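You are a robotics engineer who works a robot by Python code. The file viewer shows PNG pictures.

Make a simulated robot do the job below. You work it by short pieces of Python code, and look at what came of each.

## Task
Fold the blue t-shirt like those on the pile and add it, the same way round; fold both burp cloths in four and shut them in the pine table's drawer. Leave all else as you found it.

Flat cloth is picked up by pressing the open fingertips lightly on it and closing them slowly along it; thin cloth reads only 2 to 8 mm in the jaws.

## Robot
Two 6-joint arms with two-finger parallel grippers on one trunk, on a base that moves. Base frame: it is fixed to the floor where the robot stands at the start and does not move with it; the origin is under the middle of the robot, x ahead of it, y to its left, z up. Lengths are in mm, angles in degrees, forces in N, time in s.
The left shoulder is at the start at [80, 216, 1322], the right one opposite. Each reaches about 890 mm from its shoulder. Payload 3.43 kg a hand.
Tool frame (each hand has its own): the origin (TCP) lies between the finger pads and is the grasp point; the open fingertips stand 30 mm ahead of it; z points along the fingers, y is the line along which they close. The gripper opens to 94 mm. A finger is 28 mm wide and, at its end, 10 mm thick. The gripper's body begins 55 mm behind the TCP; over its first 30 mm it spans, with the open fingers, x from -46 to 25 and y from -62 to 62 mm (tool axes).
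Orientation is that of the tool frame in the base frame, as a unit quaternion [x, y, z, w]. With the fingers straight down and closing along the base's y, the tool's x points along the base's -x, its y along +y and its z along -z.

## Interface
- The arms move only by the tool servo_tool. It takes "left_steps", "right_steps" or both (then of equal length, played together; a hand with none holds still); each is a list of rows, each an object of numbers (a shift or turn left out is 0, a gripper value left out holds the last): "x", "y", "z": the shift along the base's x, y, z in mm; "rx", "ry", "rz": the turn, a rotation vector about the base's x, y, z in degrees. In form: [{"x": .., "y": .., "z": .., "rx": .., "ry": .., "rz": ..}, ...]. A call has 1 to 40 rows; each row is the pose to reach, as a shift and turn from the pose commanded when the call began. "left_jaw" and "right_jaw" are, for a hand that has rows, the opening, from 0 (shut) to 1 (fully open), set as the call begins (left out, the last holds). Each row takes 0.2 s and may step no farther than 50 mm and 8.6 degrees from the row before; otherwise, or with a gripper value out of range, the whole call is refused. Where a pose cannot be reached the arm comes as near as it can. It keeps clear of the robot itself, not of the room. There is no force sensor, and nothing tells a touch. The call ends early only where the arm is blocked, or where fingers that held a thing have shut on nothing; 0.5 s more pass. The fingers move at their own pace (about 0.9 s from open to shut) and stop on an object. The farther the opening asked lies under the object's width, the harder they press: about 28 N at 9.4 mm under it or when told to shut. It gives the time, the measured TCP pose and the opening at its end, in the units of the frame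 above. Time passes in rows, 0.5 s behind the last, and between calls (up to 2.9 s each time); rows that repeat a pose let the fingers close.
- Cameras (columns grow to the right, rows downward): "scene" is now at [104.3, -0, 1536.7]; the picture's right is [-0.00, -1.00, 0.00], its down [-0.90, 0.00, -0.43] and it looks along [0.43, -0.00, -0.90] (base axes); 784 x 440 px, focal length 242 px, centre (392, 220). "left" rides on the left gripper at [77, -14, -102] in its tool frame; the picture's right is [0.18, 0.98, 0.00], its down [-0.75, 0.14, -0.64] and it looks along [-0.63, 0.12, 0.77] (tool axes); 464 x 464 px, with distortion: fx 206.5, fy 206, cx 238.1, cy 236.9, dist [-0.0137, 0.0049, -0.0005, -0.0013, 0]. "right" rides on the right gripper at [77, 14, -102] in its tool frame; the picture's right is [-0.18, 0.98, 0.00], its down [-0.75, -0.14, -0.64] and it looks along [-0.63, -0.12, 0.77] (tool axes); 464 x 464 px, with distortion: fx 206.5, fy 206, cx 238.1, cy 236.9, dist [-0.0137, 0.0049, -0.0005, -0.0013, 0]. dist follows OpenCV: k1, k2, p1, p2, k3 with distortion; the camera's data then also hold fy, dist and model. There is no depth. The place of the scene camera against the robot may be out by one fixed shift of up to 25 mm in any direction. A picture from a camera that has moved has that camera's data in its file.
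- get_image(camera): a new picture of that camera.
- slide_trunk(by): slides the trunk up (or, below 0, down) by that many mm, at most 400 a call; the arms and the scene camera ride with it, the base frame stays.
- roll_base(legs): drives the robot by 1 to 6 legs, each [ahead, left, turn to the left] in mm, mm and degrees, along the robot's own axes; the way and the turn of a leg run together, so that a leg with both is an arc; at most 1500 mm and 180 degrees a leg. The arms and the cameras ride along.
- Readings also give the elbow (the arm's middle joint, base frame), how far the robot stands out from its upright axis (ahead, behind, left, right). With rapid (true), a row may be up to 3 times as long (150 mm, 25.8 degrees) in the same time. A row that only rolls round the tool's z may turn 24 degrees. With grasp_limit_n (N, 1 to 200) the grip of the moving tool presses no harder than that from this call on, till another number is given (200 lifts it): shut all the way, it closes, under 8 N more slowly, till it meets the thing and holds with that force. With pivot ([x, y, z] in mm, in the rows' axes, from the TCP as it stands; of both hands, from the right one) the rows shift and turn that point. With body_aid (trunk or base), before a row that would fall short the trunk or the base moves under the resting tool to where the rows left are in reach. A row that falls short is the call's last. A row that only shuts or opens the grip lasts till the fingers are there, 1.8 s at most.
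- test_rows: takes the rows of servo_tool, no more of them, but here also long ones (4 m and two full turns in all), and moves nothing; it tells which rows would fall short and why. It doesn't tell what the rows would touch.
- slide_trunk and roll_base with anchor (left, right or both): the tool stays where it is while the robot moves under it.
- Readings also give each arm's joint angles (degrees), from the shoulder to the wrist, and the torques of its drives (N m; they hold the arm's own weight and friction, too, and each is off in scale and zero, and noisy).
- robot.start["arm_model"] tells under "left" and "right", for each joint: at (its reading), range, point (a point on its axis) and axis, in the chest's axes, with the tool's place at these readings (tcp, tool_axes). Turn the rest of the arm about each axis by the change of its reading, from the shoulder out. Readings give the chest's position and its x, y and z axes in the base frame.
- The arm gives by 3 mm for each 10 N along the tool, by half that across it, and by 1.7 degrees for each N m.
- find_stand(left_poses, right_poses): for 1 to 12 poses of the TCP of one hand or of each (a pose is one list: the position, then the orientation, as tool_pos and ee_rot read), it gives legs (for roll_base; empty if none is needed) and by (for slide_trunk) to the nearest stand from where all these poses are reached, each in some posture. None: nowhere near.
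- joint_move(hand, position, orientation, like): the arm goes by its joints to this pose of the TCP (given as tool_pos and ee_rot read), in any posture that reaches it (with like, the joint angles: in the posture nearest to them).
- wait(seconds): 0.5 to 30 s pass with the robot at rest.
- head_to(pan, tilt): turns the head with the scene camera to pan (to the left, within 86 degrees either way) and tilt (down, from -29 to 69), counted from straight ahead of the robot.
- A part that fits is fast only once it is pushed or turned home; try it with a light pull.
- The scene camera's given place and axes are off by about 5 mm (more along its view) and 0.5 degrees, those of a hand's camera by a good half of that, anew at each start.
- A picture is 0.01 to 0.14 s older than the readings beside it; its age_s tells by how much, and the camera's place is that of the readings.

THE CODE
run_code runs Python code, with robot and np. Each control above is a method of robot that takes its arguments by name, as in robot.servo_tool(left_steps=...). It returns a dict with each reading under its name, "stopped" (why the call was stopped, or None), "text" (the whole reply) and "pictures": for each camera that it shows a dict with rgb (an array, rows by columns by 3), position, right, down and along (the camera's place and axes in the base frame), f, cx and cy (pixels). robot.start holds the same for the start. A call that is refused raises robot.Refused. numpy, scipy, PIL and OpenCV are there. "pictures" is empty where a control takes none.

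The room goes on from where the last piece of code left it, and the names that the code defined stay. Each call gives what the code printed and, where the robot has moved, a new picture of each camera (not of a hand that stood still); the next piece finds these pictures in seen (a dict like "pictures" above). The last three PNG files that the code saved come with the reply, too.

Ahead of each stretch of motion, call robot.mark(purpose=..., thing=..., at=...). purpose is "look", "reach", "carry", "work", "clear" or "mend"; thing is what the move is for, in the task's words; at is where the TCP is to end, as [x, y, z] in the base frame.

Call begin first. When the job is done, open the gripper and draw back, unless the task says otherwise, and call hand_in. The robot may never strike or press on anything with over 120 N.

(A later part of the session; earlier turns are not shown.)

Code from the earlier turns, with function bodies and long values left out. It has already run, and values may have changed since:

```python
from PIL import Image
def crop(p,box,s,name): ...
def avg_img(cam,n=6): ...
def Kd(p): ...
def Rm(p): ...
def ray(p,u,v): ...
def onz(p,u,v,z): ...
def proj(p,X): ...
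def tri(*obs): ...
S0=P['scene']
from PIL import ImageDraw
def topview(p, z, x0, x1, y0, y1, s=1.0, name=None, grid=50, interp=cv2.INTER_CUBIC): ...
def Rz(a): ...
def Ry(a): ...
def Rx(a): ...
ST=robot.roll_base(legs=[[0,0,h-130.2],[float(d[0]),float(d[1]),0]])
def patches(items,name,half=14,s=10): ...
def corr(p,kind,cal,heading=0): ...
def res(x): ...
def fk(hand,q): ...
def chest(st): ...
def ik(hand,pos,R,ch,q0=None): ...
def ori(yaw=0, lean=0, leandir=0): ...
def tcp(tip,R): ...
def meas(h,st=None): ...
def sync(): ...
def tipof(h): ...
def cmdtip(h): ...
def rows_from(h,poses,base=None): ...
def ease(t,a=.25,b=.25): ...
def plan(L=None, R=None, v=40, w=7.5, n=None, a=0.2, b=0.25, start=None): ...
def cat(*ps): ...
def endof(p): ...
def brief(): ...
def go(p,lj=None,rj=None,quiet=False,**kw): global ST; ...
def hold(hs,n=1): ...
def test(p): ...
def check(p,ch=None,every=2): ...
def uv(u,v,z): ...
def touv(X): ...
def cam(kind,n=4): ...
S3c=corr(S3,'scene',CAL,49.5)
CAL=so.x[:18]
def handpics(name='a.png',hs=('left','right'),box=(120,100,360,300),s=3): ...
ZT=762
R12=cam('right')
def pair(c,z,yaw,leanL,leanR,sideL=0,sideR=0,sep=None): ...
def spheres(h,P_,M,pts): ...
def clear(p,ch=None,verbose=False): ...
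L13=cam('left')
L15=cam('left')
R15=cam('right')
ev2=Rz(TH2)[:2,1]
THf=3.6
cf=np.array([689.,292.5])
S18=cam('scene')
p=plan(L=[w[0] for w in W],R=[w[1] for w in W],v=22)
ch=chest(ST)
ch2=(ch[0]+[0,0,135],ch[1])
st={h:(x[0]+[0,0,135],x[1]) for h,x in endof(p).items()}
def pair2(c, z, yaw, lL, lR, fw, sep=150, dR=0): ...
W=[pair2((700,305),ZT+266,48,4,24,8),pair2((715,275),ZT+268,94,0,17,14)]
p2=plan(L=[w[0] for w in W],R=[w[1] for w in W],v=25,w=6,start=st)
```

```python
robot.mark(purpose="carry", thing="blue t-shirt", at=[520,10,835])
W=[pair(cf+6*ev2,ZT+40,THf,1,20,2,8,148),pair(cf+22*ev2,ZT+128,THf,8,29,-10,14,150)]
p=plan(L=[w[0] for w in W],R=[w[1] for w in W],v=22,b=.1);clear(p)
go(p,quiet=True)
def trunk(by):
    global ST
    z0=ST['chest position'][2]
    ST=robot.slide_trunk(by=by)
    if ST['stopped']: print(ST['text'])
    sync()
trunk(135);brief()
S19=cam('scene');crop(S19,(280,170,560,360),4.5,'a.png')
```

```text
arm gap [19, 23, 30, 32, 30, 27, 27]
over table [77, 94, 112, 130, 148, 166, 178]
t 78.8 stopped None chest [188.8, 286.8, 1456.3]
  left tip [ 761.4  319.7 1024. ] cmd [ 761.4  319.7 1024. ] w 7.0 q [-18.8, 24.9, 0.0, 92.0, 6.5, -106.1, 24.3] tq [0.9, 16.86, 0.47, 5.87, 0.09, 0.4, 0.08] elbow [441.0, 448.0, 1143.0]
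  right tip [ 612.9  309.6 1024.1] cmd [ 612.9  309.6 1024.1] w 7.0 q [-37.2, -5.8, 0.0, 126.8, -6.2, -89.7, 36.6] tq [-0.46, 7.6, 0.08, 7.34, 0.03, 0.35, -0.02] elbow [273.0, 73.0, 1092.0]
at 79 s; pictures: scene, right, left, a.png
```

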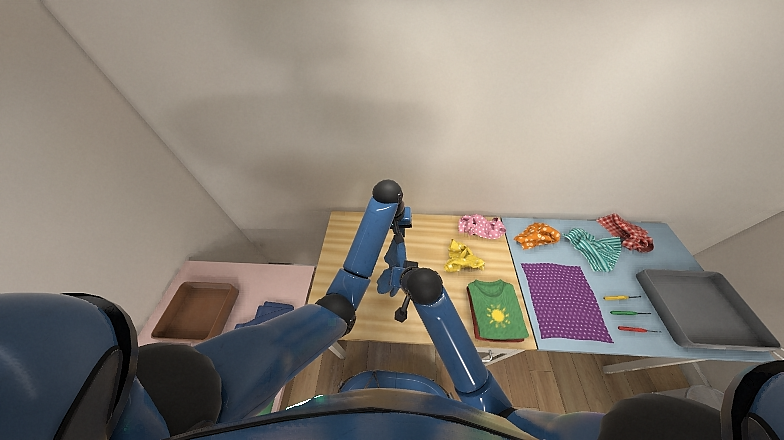

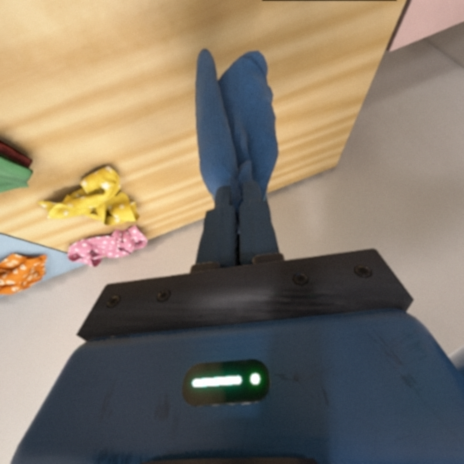

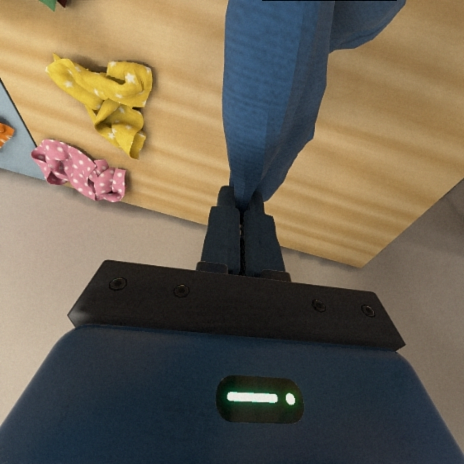

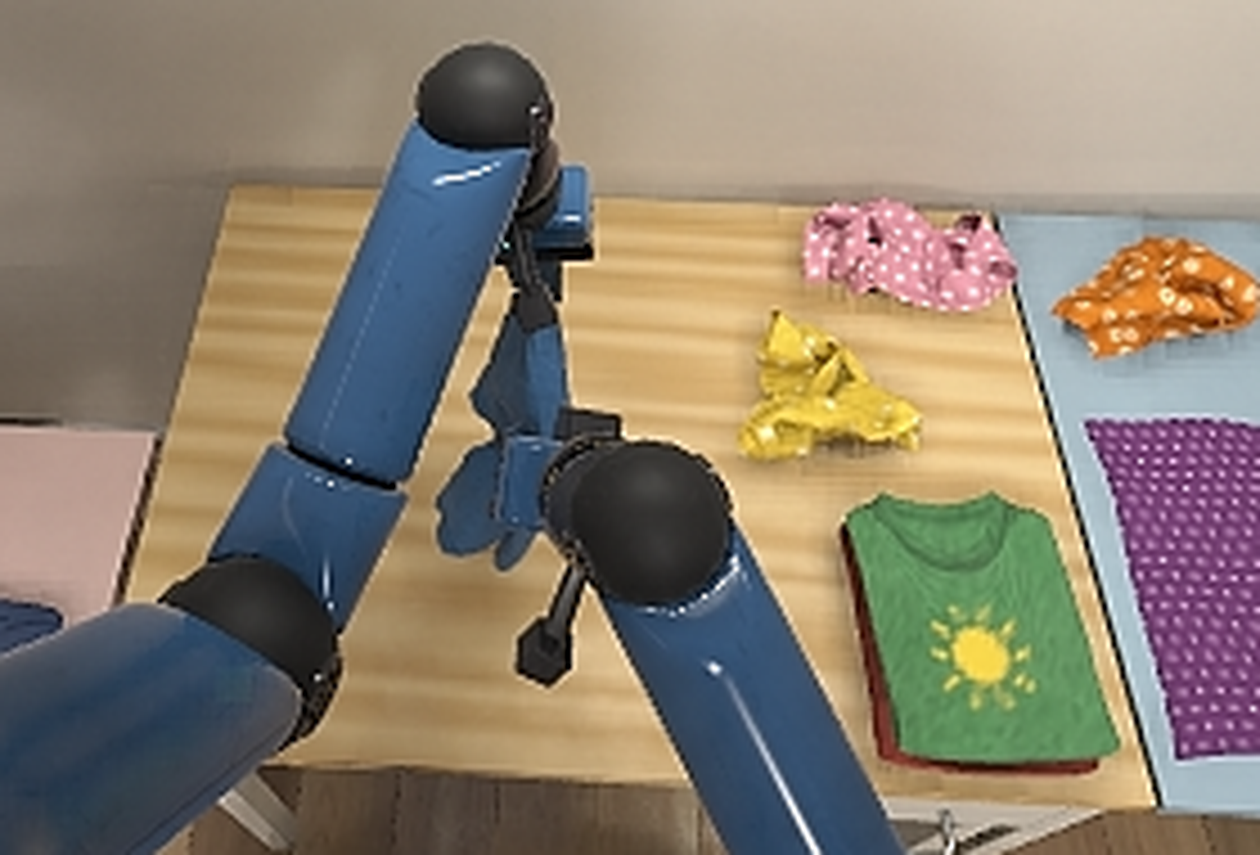

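```python
W=[pair2((715,290),ZT+266,48,4,24,10,150,12),pair2((755,245),ZT+268,96,0,17,16)]
p2=plan(L=[w[0] for w in W],R=[w[1] for w in W],v=25,w=6);clear(p2);test(p2)
go(p2)
def roll(x,y,turn=0):
    global ST
    cx,cy,h=ST['robot x, y, heading'];d=Rz(-h)[:2,:2]@np.array([x-cx,y-cy])
    ST=robot.roll_base(legs=[[float(d[0]),float(d[1]),float(turn)]])
    print('base',ST['robot x, y, heading'],ST['stopped'],ST['stands out']);sync()
roll(130,-10);brief()
S20=cam('scene');crop(S20,(300,170,520,360),5,'a.png')
```

```text
arm gap [28, 30, 30, 30, 31, 32, 32, 33, 33, 34, 35, 34, 34, 33, 33, 32, 32, 32, 32, 32, 32]
over table [313, 314, 316, 318, 320, 323, 324, 324, 324, 312, 313, 314, 316, 317, 308, 311, 314, 315, 315, 319, 320]
every row is in reach
t 84.3 stopped None chest [188.8, 286.9, 1456.3]
  left tip [ 747.7  319.8 1031.2] cmd [ 747.2  319.6 1030. ] w 6.6 q [-25.9, 21.3, 0.0, 98.3, -8.8, -105.6, 117.0] tq [0.89, 14.5, 0.6, 5.26, -0.3, 0.18, 0.03] elbow [415.0, 435.0, 1132.0]
  right tip [ 763.2  170.9 1030.7] cmd [ 762.8  170.4 1030. ] w 6.6 q [-1.8, 17.3, 0.0, 102.6, 18.5, -104.1, -88.1] tq [0.11, 14.07, -0.01, 7.05, 0.11, 0.27, -0.01] elbow [415.0, 80.0, 1121.0]
base [136.5, -7.4, 1.2] None [600.0, 390.0, 380.0, 380.0]
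t 87.0 stopped None chest [134.6, -3.0, 1456.3]
  left tip [ 692.7   29.6 1031.1] cmd [ 692.7   29.6 1031.1] w 6.6 q [-25.9, 21.3, 0.0, 98.5, -8.8, -105.7, 117.0] tq [1.34, 14.25, 0.81, 5.95, -0.2, 0.22, 0.1] elbow [360.0, 143.0, 1132.0]
  right tip [ 708.3 -119.8 1030.7] cmd [ 708.3 -119.8 1030.7] w 6.6 q [-1.8, 17.2, 0.0, 102.7, 18.5, -104.2, -88.1] tq [0.42, 14.96, -0.03, 6.78, -0.01, 0.25, -0.06] elbow [360.0, -212.0, 1121.0]
at 87 s; pictures: scene, right, left, a.png
```

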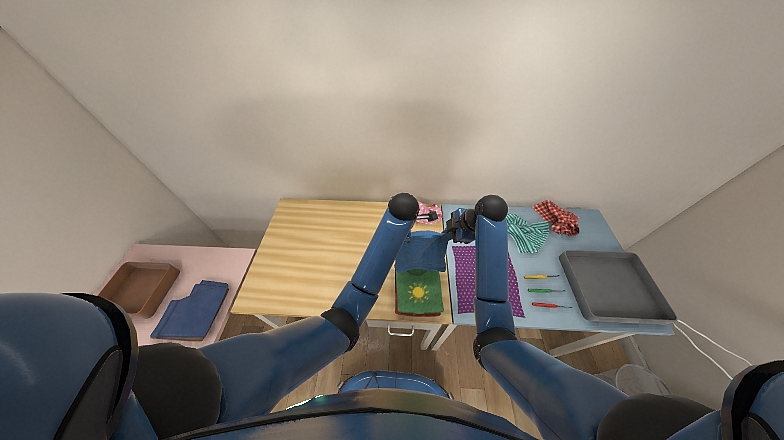

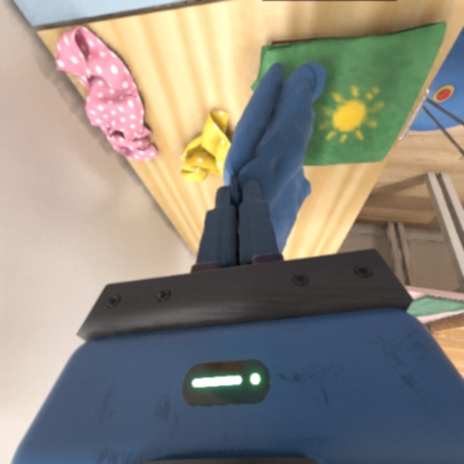

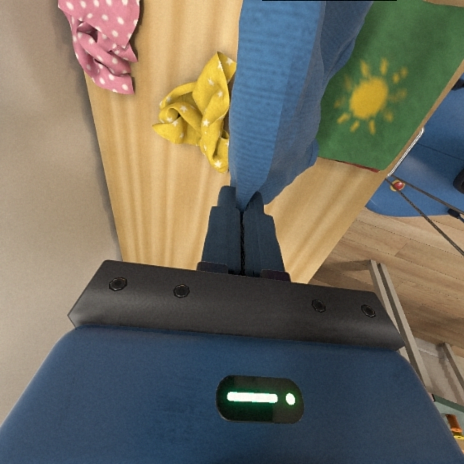

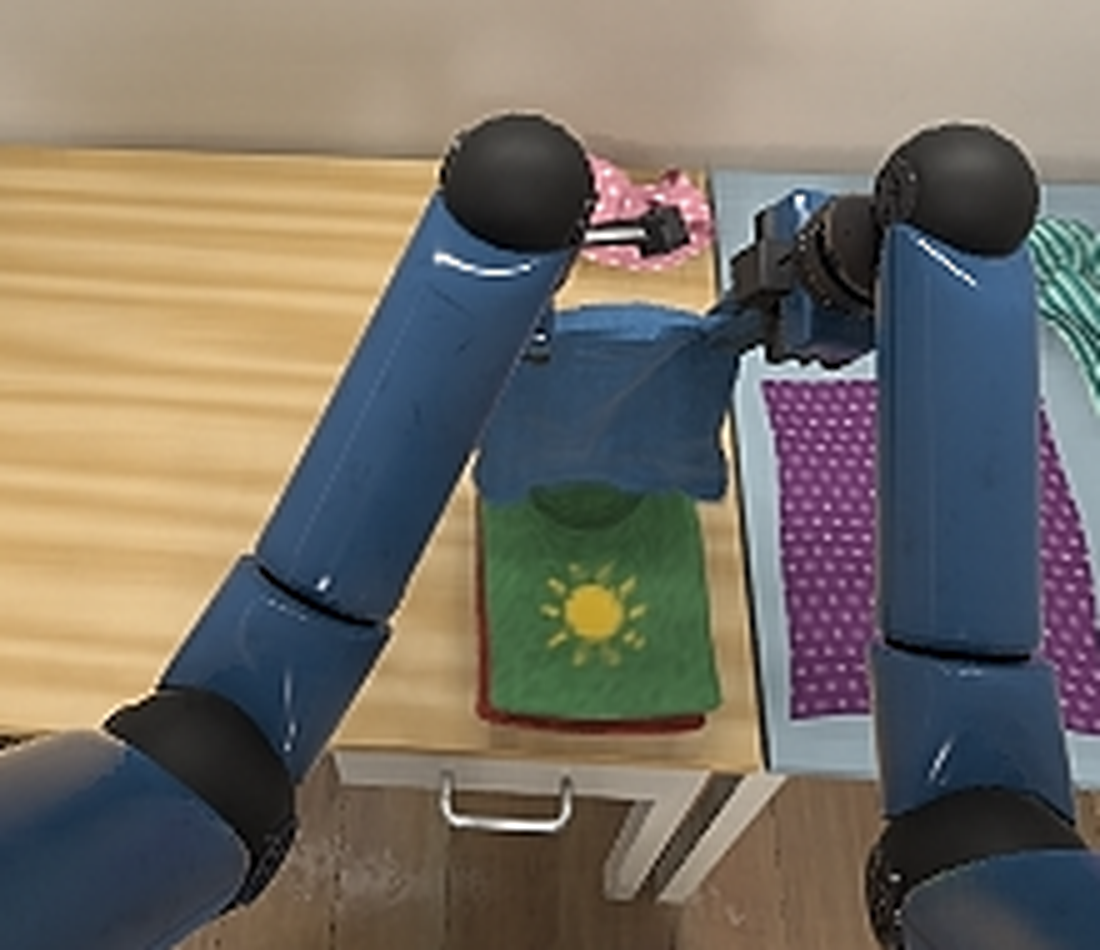

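```python
R20=cam('right');L20=cam('left')
crop(R20,(200,20,380,260),5,'a.png')
print('hem right',tri((S20,444.5,269.5),(R20,316,64)))
for z in(820,840,860): print(z,'collar half',onz(R20,276,64,z),'hem half',onz(R20,316,64,z),'scene',onz(S20,444.5,269.5,z),onz(S20,398,270,z))
print('sun',tri((S20,418,291.5),(R20,349,114),(L20,368,98)))
print(robot.get_image(camera='scene')['text'])
```

```text
hem right (array([ 665. , -147.6,  875.7]), [0.8, 0.8])
820 collar half [ 707.6 -128.9  820. ] hem half [ 661.3 -128.8  820. ] scene [ 694.3 -156.9  820. ] [671.4  27.6 820. ]
840 collar half [ 705.7 -135.8  840. ] hem half [ 662.5 -135.8  840. ] scene [ 684.  -153.4  840. ] [661.6  27.  840. ]
860 collar half [ 703.8 -142.8  860. ] hem half [ 663.6 -142.7  860. ] scene [ 673.7 -149.9  860. ] [651.8  26.4 860. ]
sun (array([599.3, -58.1, 795.4]), [2.3, 2.7, 3.1])
taken
at 88 s; pictures: a.png
```

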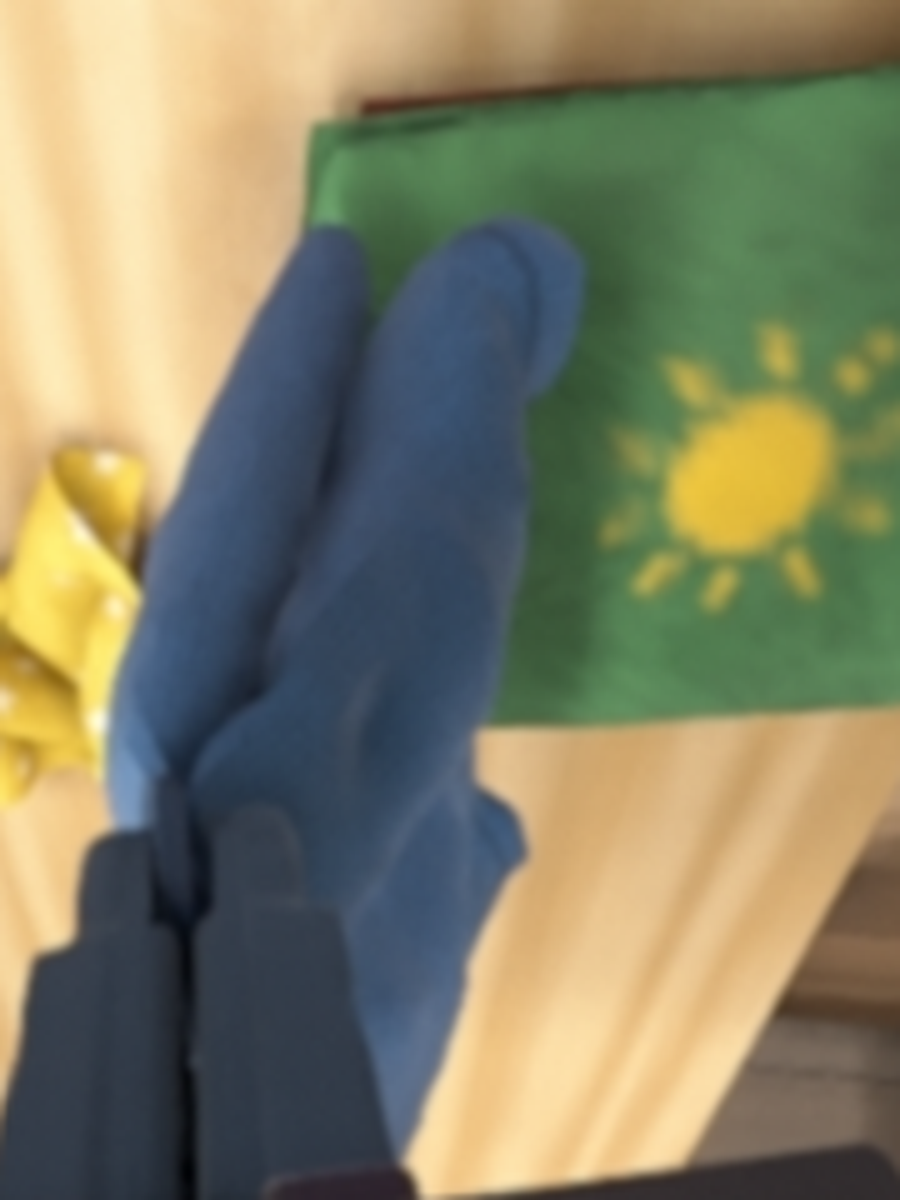

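```python
sync()
def cy(x): return -64.5+(x-535)*np.tan(np.radians(6))
way=[(765,1022,14),(772,990,15),(745,962,19),(690,935,25),(640,897,32),(585,853,39),(536,816,45)]
W=[pair2((x,cy(x)),z,96,0,17-5*i/6,fw) for i,(x,z,fw) in enumerate(way)]
p=plan(L=[w[0] for w in W],R=[w[1] for w in W],v=22);clear(p);test(p);check(p,every=6)
```

```text
arm gap [31, 31, 31, 32, 32, 31, 30, 29, 28, 27, 27, 26, 25, 25, 24, 24, 23, 22, 22, 21, 21, 20, 20, 20, 20]
over table [326, 324, 326, 325, 322, 315, 291, 272, 256, 244, 233, 222, 208, 193, 177, 162, 146, 130, 115, 101, 90, 81, 75, 87, 86]
every row is in reach
left 0 [ 688.   29. 1060.] q [ -26.   22.    0.   98.   -9. -105.  117.] err 0.0 elbow [ 363.  144. 1133.]
left 6 [ 756.   34. 1022.] q [-22.  30.   0.  77.  -7. -94. 115.] err 0.0 elbow [ 410.  139. 1161.]
left 12 [655.  24. 953.] q [-31.   8.   0.  94. -16. -80. 125.] err 0.0 elbow [ 286.  170. 1103.]
left 18 [555.  13. 874.] q [-46.  -7.   0.  93. -34. -63. 150.] err 0.0 elbow [ 203.  220. 1092.]
left 24 [507.   8. 837.] q [-56. -11.   0.  87. -46. -60. 169.] err 0.0 elbow [ 192.  239. 1093.]
right 0 [ 705. -129. 1058.] q [  -2.   18.    0.  102.   18. -104.  -88.] err 0.0 elbow [ 364. -210. 1123.]
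right 6 [ 773. -123. 1021.] q [ -2.  27.   0.  81.  17. -93. -91.] err 0.0 elbow [ 416. -205. 1151.]
right 12 [ 672. -133.  952.] q [ -3.   2.   0. 100.  16. -77. -96.] err 0.0 elbow [ 270. -214. 1096.]
right 18 [ 572. -143.  873.] q [  -3.  -18.    0.  102.   20.  -46. -105.] err 0.0 elbow [ 140. -223. 1101.]
right 24 [ 524. -147.  837.] q [  -3.  -25.    0.   97.   27.  -30. -115.] err 0.0 elbow [  98. -227. 1113.]
at 88 s; pictures: scene
```

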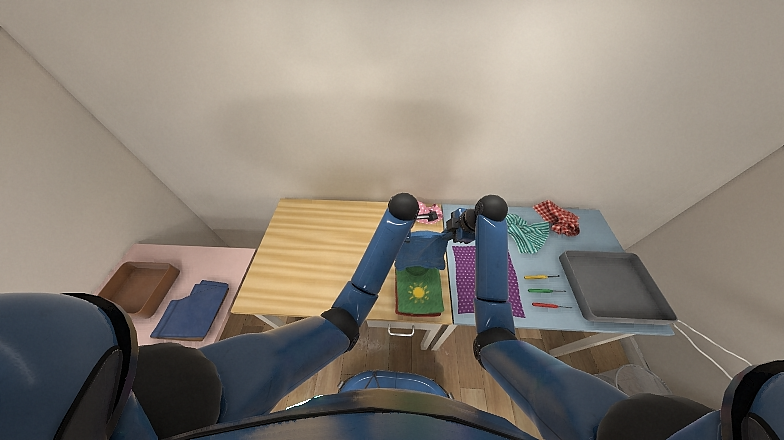

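```python
W=[pair2((x,cy(x)),z,96,-6*i/6,17-7*i/6,fw) for i,(x,z,fw) in enumerate(way)]
p=plan(L=[w[0] for w in W[:4]],R=[w[1] for w in W[:4]],v=20,b=.15);clear(p)
go(p)
S21=cam('scene');crop(S21,(350,200,490,330),7,'a.png')
R21=cam('right');crop(R21,(120,0,400,280),3.5,'b.png')
```

```text
arm gap [31, 31, 31, 32, 32, 32, 32, 31, 31, 31, 31, 31, 31]
over table [326, 326, 325, 323, 318, 297, 279, 263, 251, 239, 229, 222, 221]
t 91.5 stopped None chest [133.7, -5.8, 1456.3]
  left tip [681.2  23.9 935.6] cmd [682.2  26.4 935. ] w 6.6 q [-27.7, 10.1, 0.0, 94.3, -10.8, -81.7, 121.4] tq [0.75, 12.03, 0.6, 6.79, -0.32, 0.44, 0.06] elbow [298.0, 167.0, 1106.0]
  right tip [ 697.  -124.1  935.9] cmd [ 697.8 -122.8  935. ] w 6.6 q [-3.2, 5.8, 0.0, 98.7, 14.7, -80.2, -93.9] tq [0.12, 11.76, 0.12, 7.66, 0.13, 0.5, -0.06] elbow [291.0, -214.0, 1100.0]
at 92 s; pictures: scene, right, left, a.png, b.png
```

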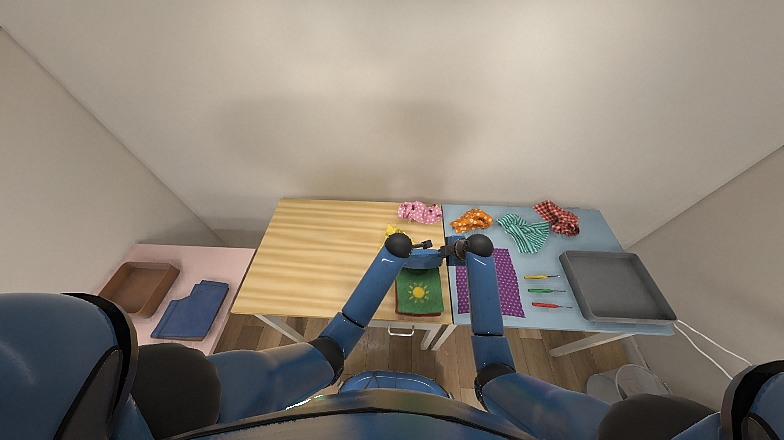

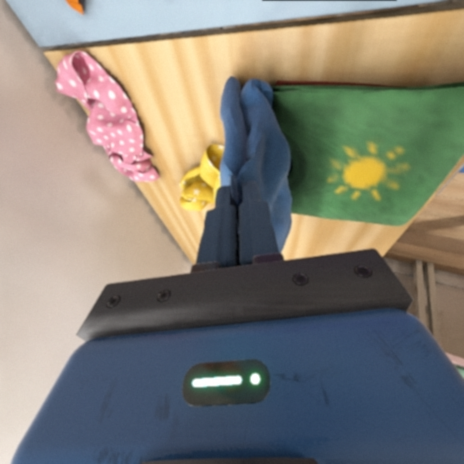

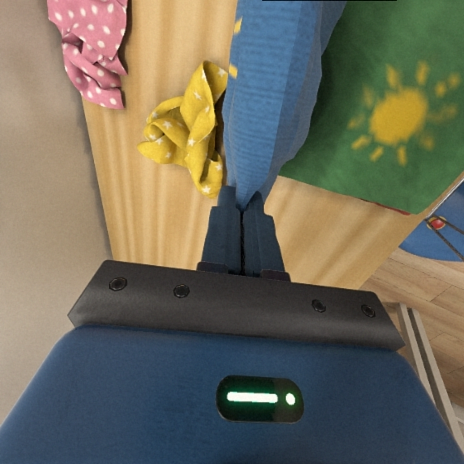

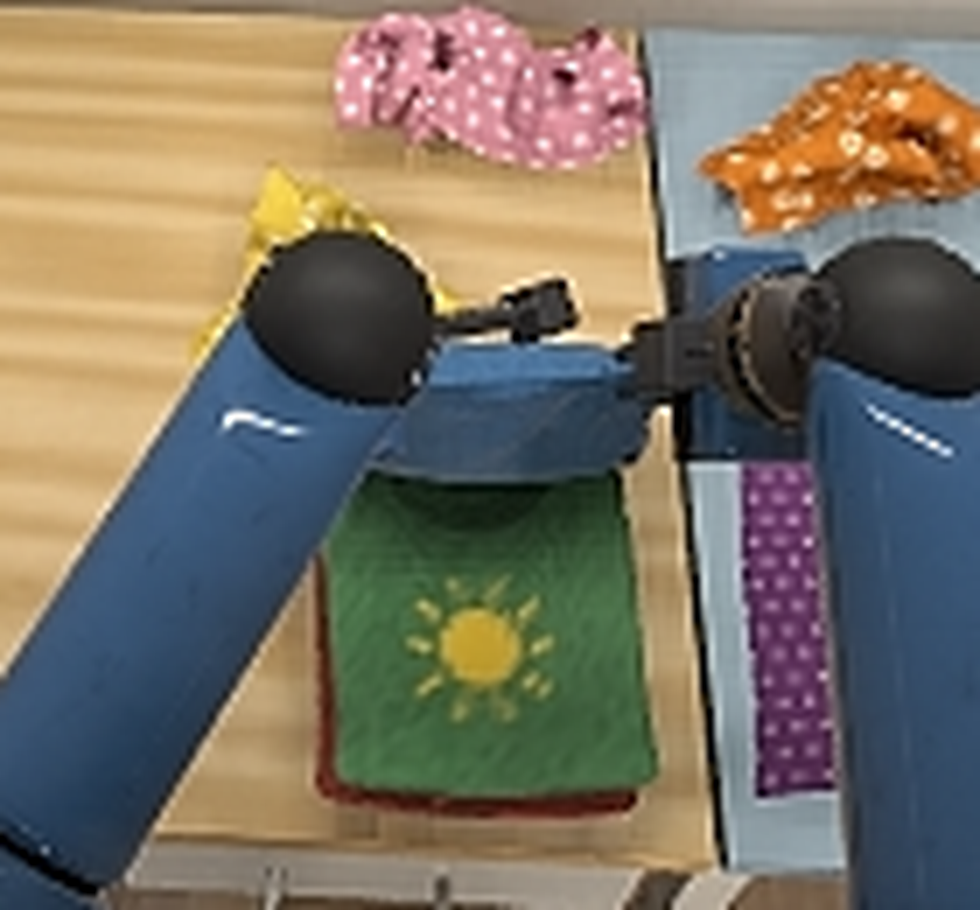

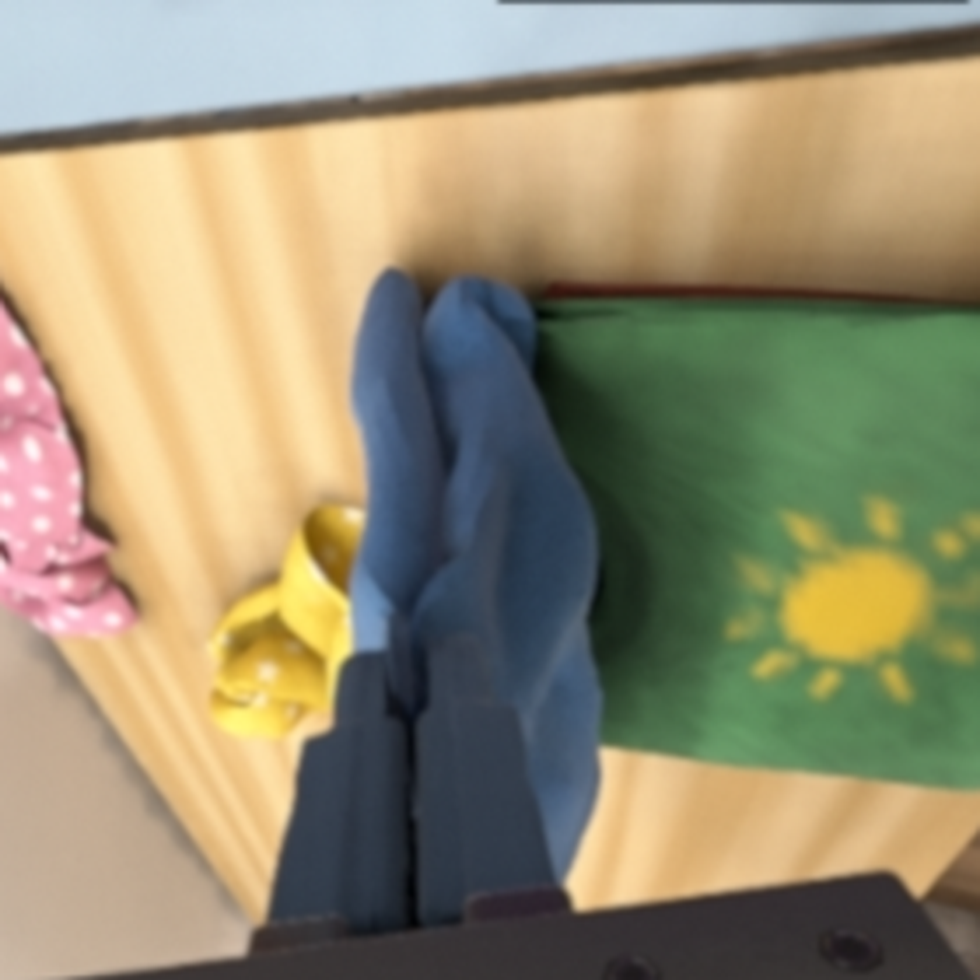

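```python
sync()
way2=[(640,897,31),(585,855,37),(537,819,42)]
W=[pair2((x,cy(x)),z,96,-4-i,13-i*1.5,fw) for i,(x,z,fw) in enumerate(way2)]
p=plan(L=[w[0] for w in W],R=[w[1] for w in W],v=18);clear(p);test(p)
go(p)
S22=cam('scene');crop(S22,(350,220,490,350),7,'a.png')
R22=cam('right');L22=cam('left')
topview(S22,808,480,820,-220,120,2.5,'b.png',grid=20)
```

```text
arm gap [30, 31, 31, 32, 32, 32, 32, 32, 31, 31, 31, 31, 30, 30, 30]
over table [219, 213, 203, 190, 178, 166, 153, 141, 129, 117, 105, 94, 86, 81, 79]
every row is in reach
t 95.6 stopped None chest [133.2, -5.9, 1456.3]
  left tip [529.5  10.3 819.4] cmd [529.2  10.3 819. ] w 6.6 q [-51.0, -13.8, 0.0, 91.8, -38.1, -52.7, 160.5] tq [1.51, 3.92, 0.4, 6.3, -0.59, 0.11, 0.05] elbow [176.0, 250.0, 1096.0]
  right tip [ 543.9 -139.   818.8] cmd [ 544.8 -138.9  819. ] w 6.6 q [-6.8, -24.7, 0.0, 99.2, 15.7, -33.3, -102.1] tq [-0.16, 1.45, 0.21, 7.1, -0.04, 0.75, -0.01] elbow [101.0, -236.0, 1112.0]
at 97 s; pictures: scene, right, left, a.png, b.png
```

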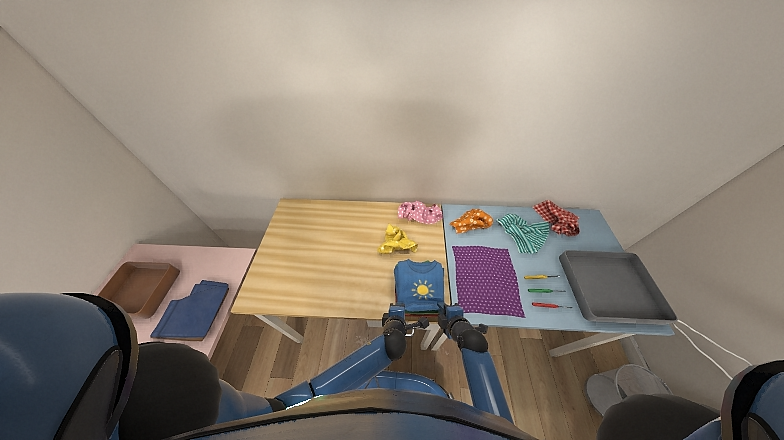

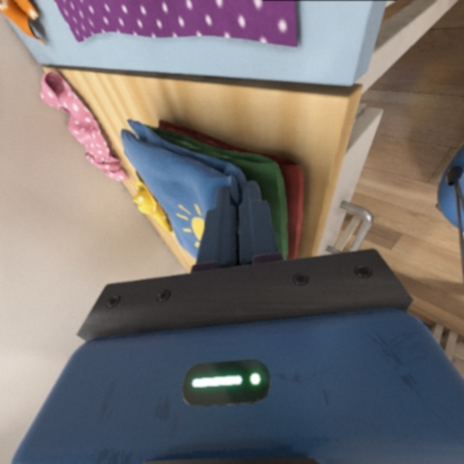

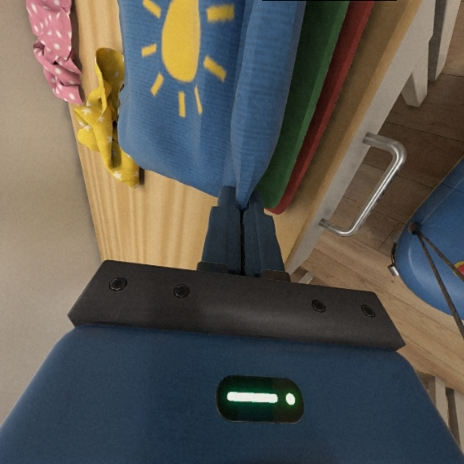

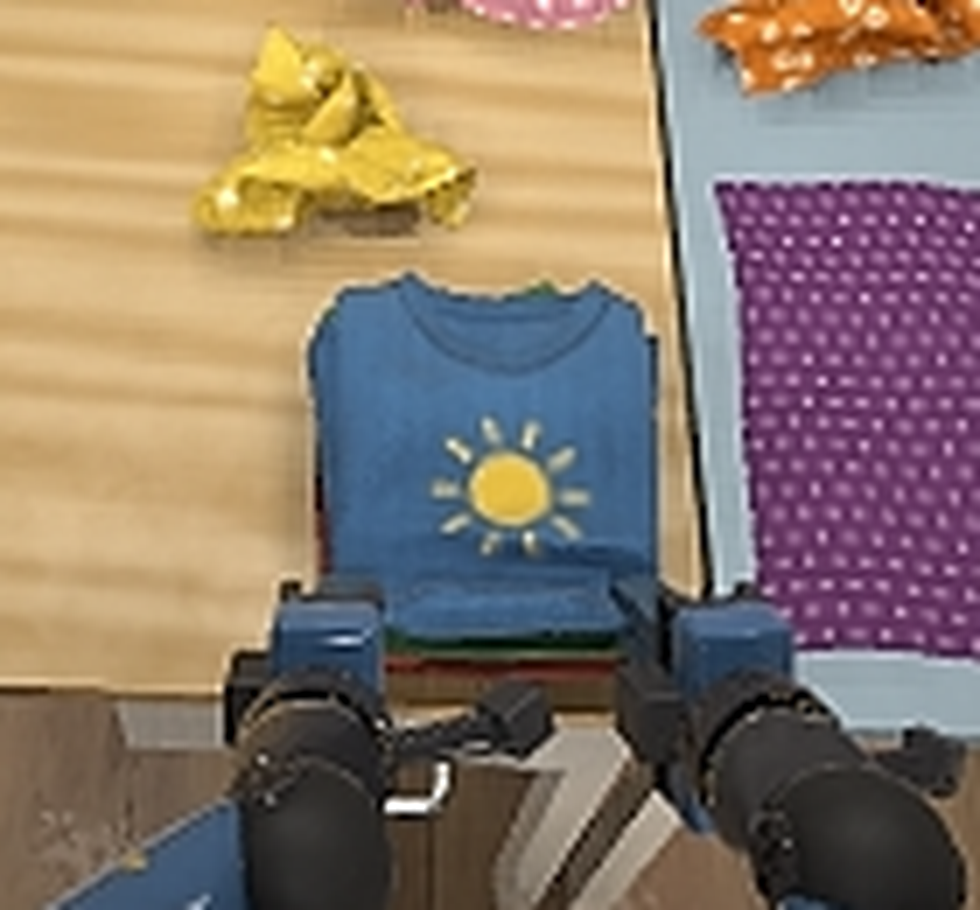

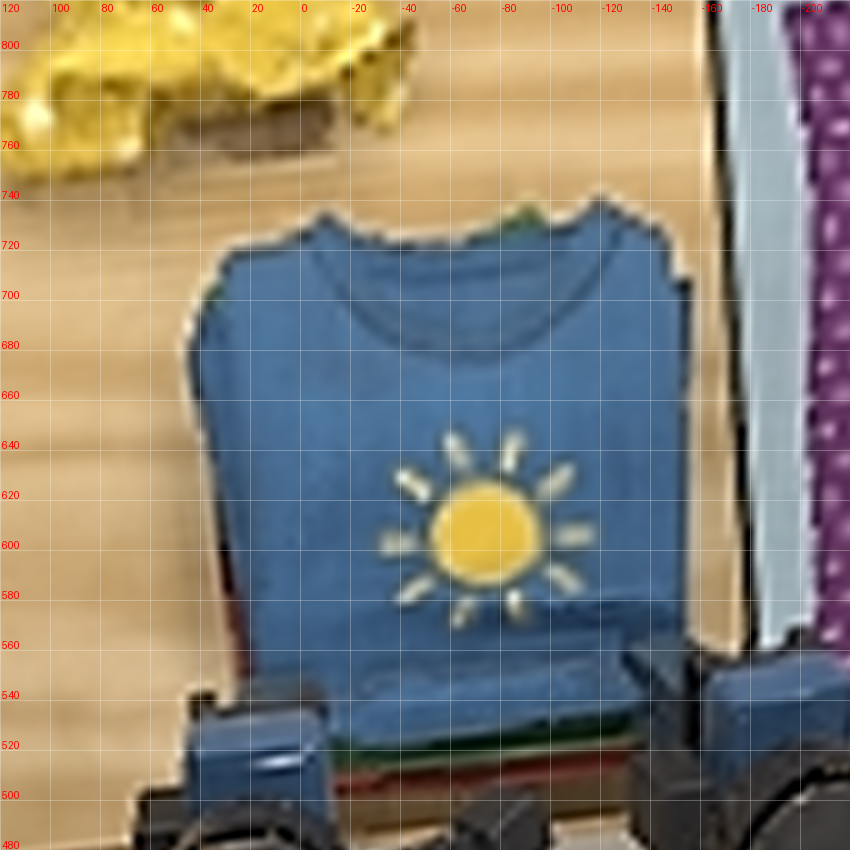

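```python
W=[pair2((528,cy(528)),816,96,-6,10,43)]
p=plan(L=[w[0] for w in W],R=[w[1] for w in W],n=2)
go(p,quiet=True)
robot.mark(purpose="clear", thing="blue t-shirt", at=[455,20,915])
W=[pair2((524,cy(524)),818,96,-6,10,43)]
pa=plan(L=[w[0] for w in W],R=[w[1] for w in W],n=2)
W=[pair2((497,cy(497)),834,96,-6,10,42),pair2((480,cy(480)),885,92,-6,8,34,sep=190)]
pb=plan(L=[w[0] for w in W],R=[w[1] for w in W],v=22,start=endof(pa))
p=cat(pa,pb);clear(p);test(p)
go(p,lj=34,rj=34)
S22=cam('scene');crop(S22,(350,220,490,350),7,'a.png')
R22=cam('right');L22=cam('left')
topview(S22,808,480,820,-220,120,2.5,'b.png',grid=20)
```

```text
arm gap [30, 30, 29, 30, 33, 44, 59, 65]
over table [91, 92, 110, 136, 151, 182, 200, 207]
every row is in reach
t 101.4 stopped None chest [133.0, -5.7, 1456.3]
  left tip [476.4  24.9 885.3] cmd [476.7  24.7 885. ] w 33.5 q [-51.9, -22.4, 0.0, 114.0, -24.4, -66.3, 145.7] tq [0.55, 2.45, 0.18, 5.77, -0.57, 0.42, 0.09] elbow [143.0, 292.0, 1107.0]
  right tip [ 482.6 -164.9  884.8] cmd [ 483.3 -165.2  885. ] w 33.5 q [-6.1, -34.9, 0.0, 120.6, 6.5, -51.1, -89.9] tq [-0.14, -1.35, 0.16, 7.45, 0.05, 0.68, -0.02] elbow [42.0, -242.0, 1138.1]
at 101 s; pictures: scene, right, left, a.png, b.png
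```

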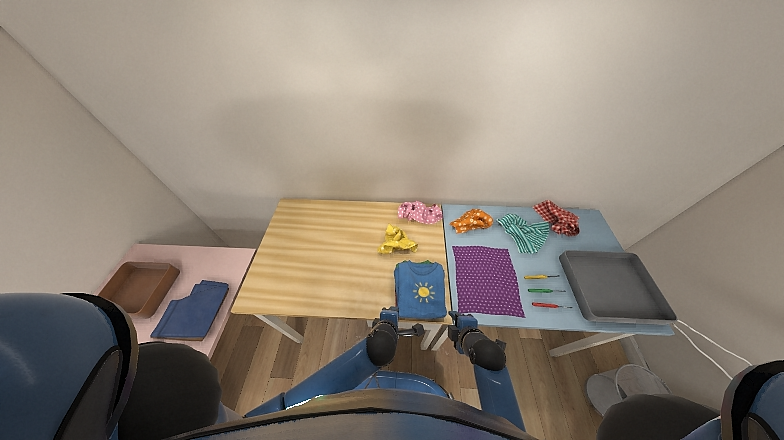

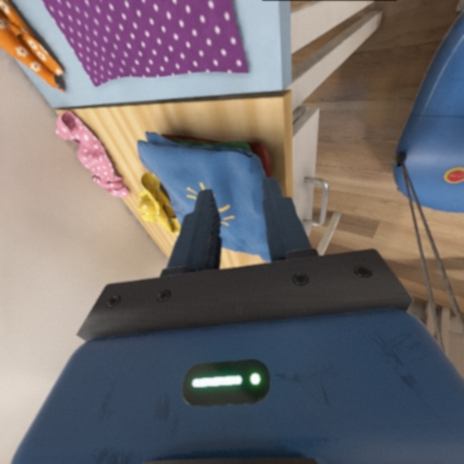

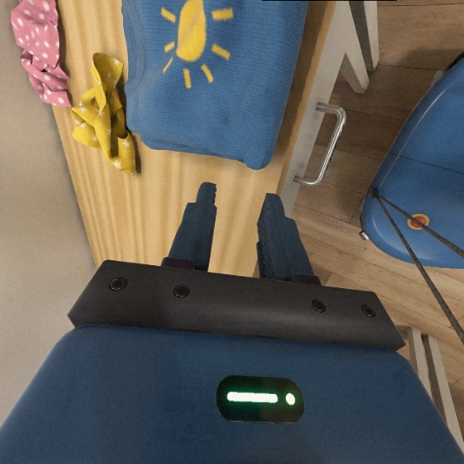

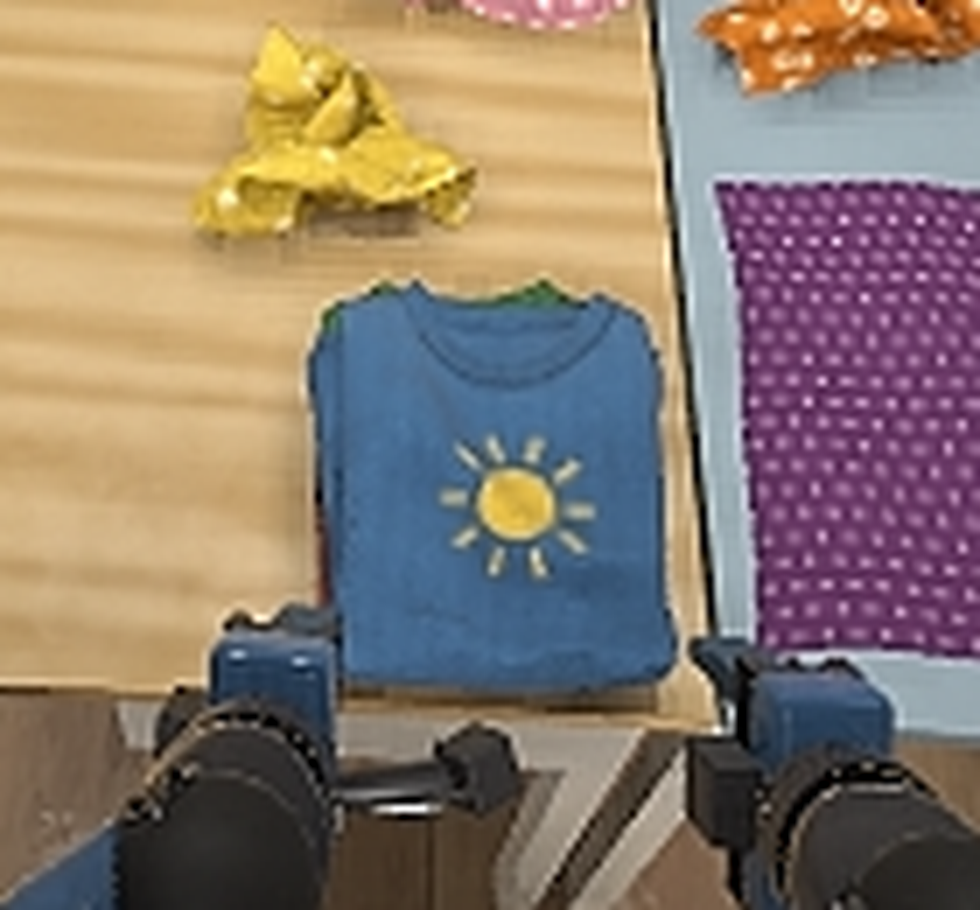

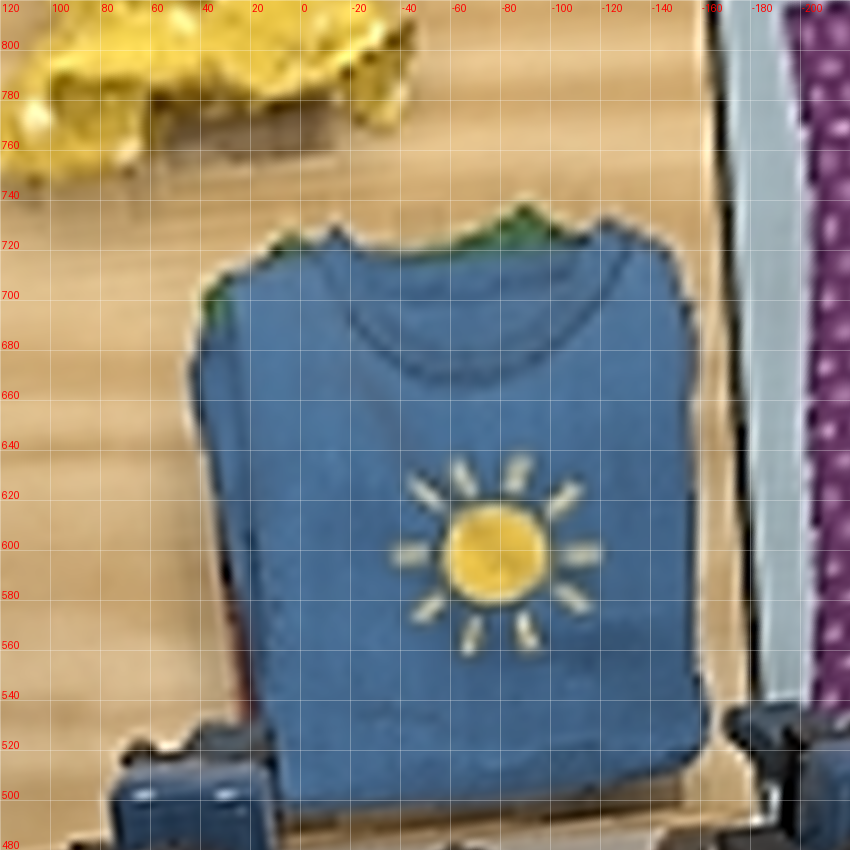

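```python
def around(p,X,rad,size=480):
    X=np.array(X,float);c=proj(p,X)[0];d=np.linalg.norm(X-p['position']);cosang=((X-p['position'])@p['along'])/d
    h=max(12,int(rad/d*p['f']/cosang**1.5));u0,v0=int(c[0]-h),int(c[1]-h)
    im=Image.fromarray(p['rgb']).crop((u0,v0,u0+2*h,v0+2*h)).resize((size,size),Image.LANCZOS)
    D=ImageDraw.Draw(im);D.text((3,3),f'u0 {u0} v0 {v0} s {size/(2*h):.2f}',fill=(255,0,0));return im
def sheet(ims,name,n=3):
    w=ims[0].width;I=Image.new('RGB',(w*min(n,len(ims)),w*((len(ims)+n-1)//n)))
    for i,im in enumerate(ims): I.paste(im,((i%n)*w,(i//n)*w))
    I.save(name)
Y=[845,45,785]
sheet([around(p,Y,120) for p in(L15,L13,R15,L20,L22,S3c)],'a.png')
Pk=[1020,-50,785]
sheet([around(p,Pk,130) for p in(L15,L20,R20,R21,S22,S3c)],'b.png')
```

```text
at 101 s; pictures: a.png, b.png
```

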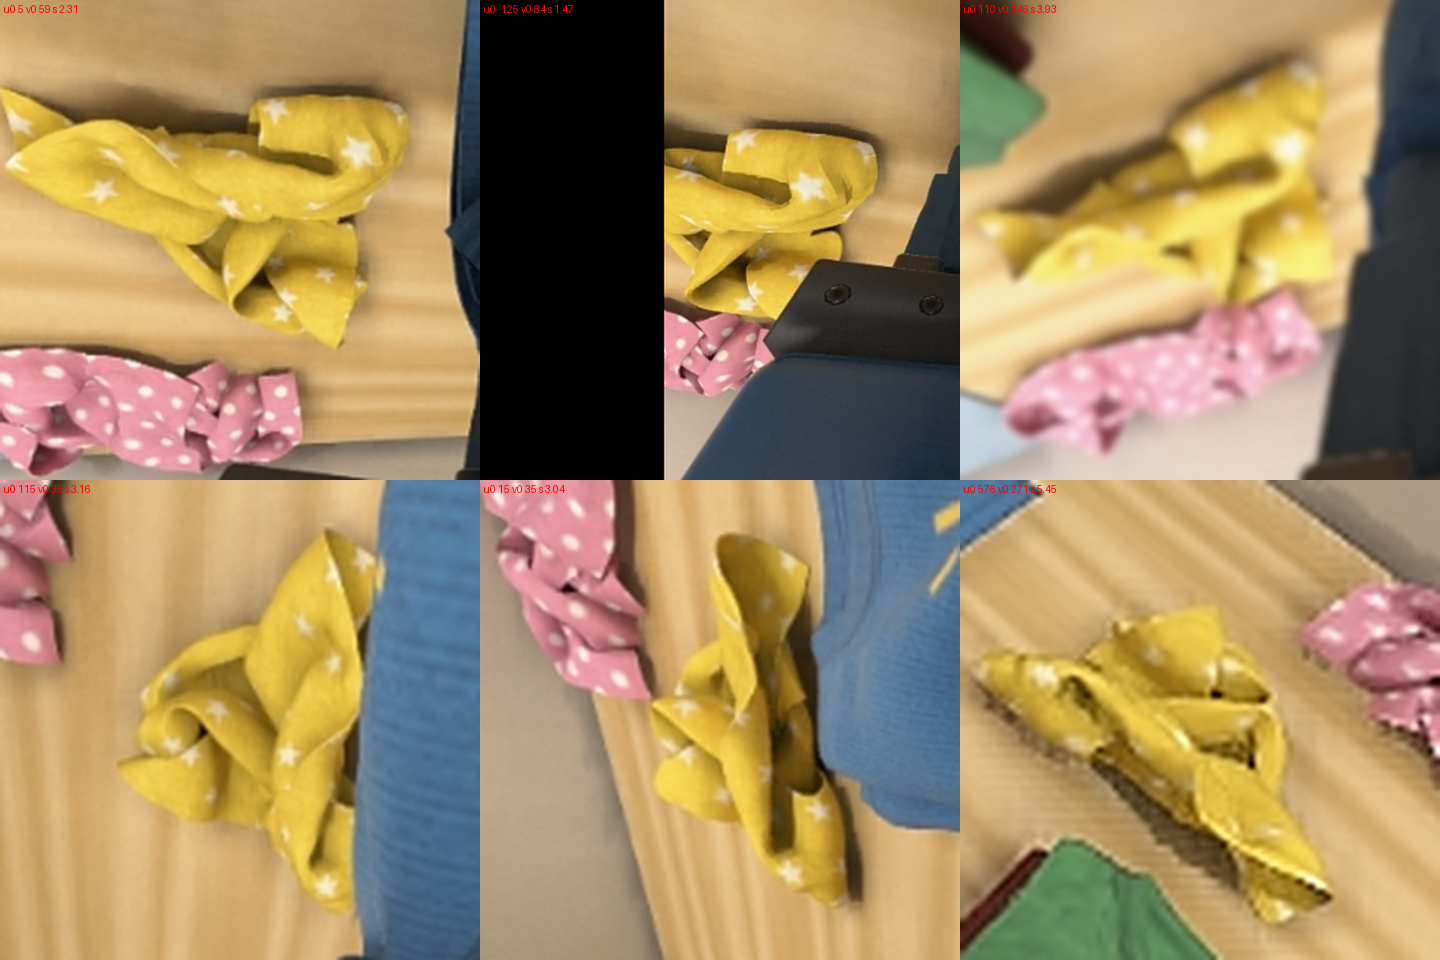

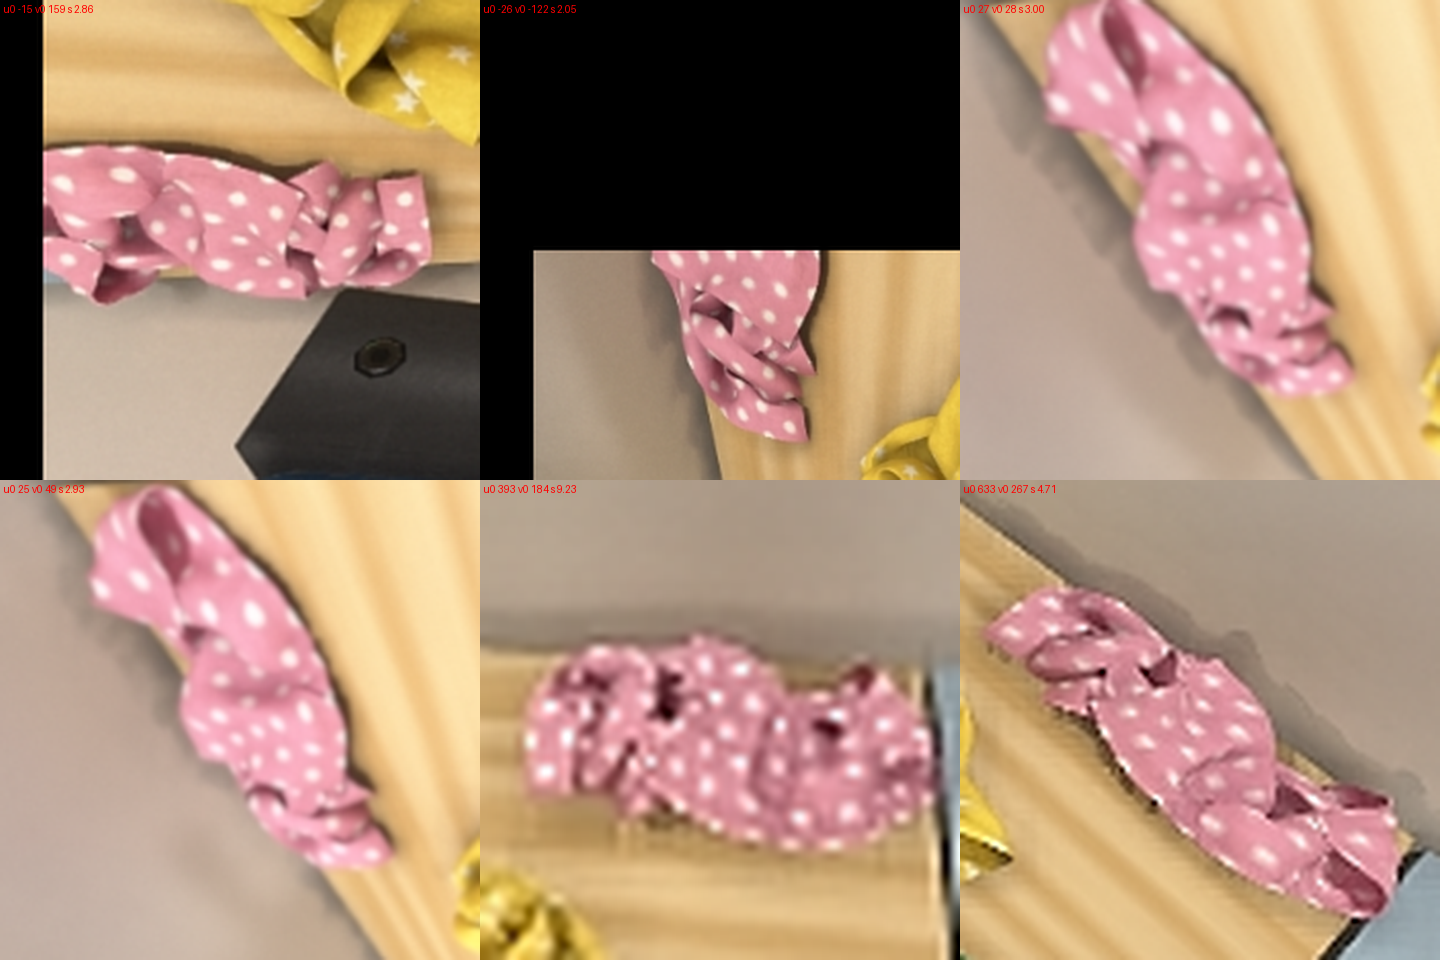

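```python
print('Y corner A',tri((L15,150.8,208.7),(L20,151.8,124.7),(S3c,622.7,293.3),(L22,71,107)))
print('Y corner B',tri((L15,4.8,96.6),(L22,122.4,63.1),(S3c,632.7,351.5)))
print('P corner A',tri((L15,90.5,226.7),(L20,121.8,46.3)))
print('P corner B',tri((L15,131.7,219.3),(L20,133.5,93)))
sheet([around(p,Y,115,720) for p in(L15,L20)],'a.png')
sheet([around(p,[1000,0,790],90,720) for p in(L15,L20)],'b.png')
sheet([around(p,Y,115,720) for p in(R12,L22)],'c.png')
```

```text
Y corner A (array([924.5,  80.7, 785.2]), [9.1, 13.5, 8.1, 29.7])
Y corner B (array([793.3, -41.1, 760.8]), [1.2, 2.8, 1.6])
P corner A (array([973.7,  -5.8, 784. ]), [0.7, 0.7])
P corner B (array([964.7,  56.2, 772.9]), [0.4, 0.4])
at 101 s; pictures: a.png, b.png, c.png
```

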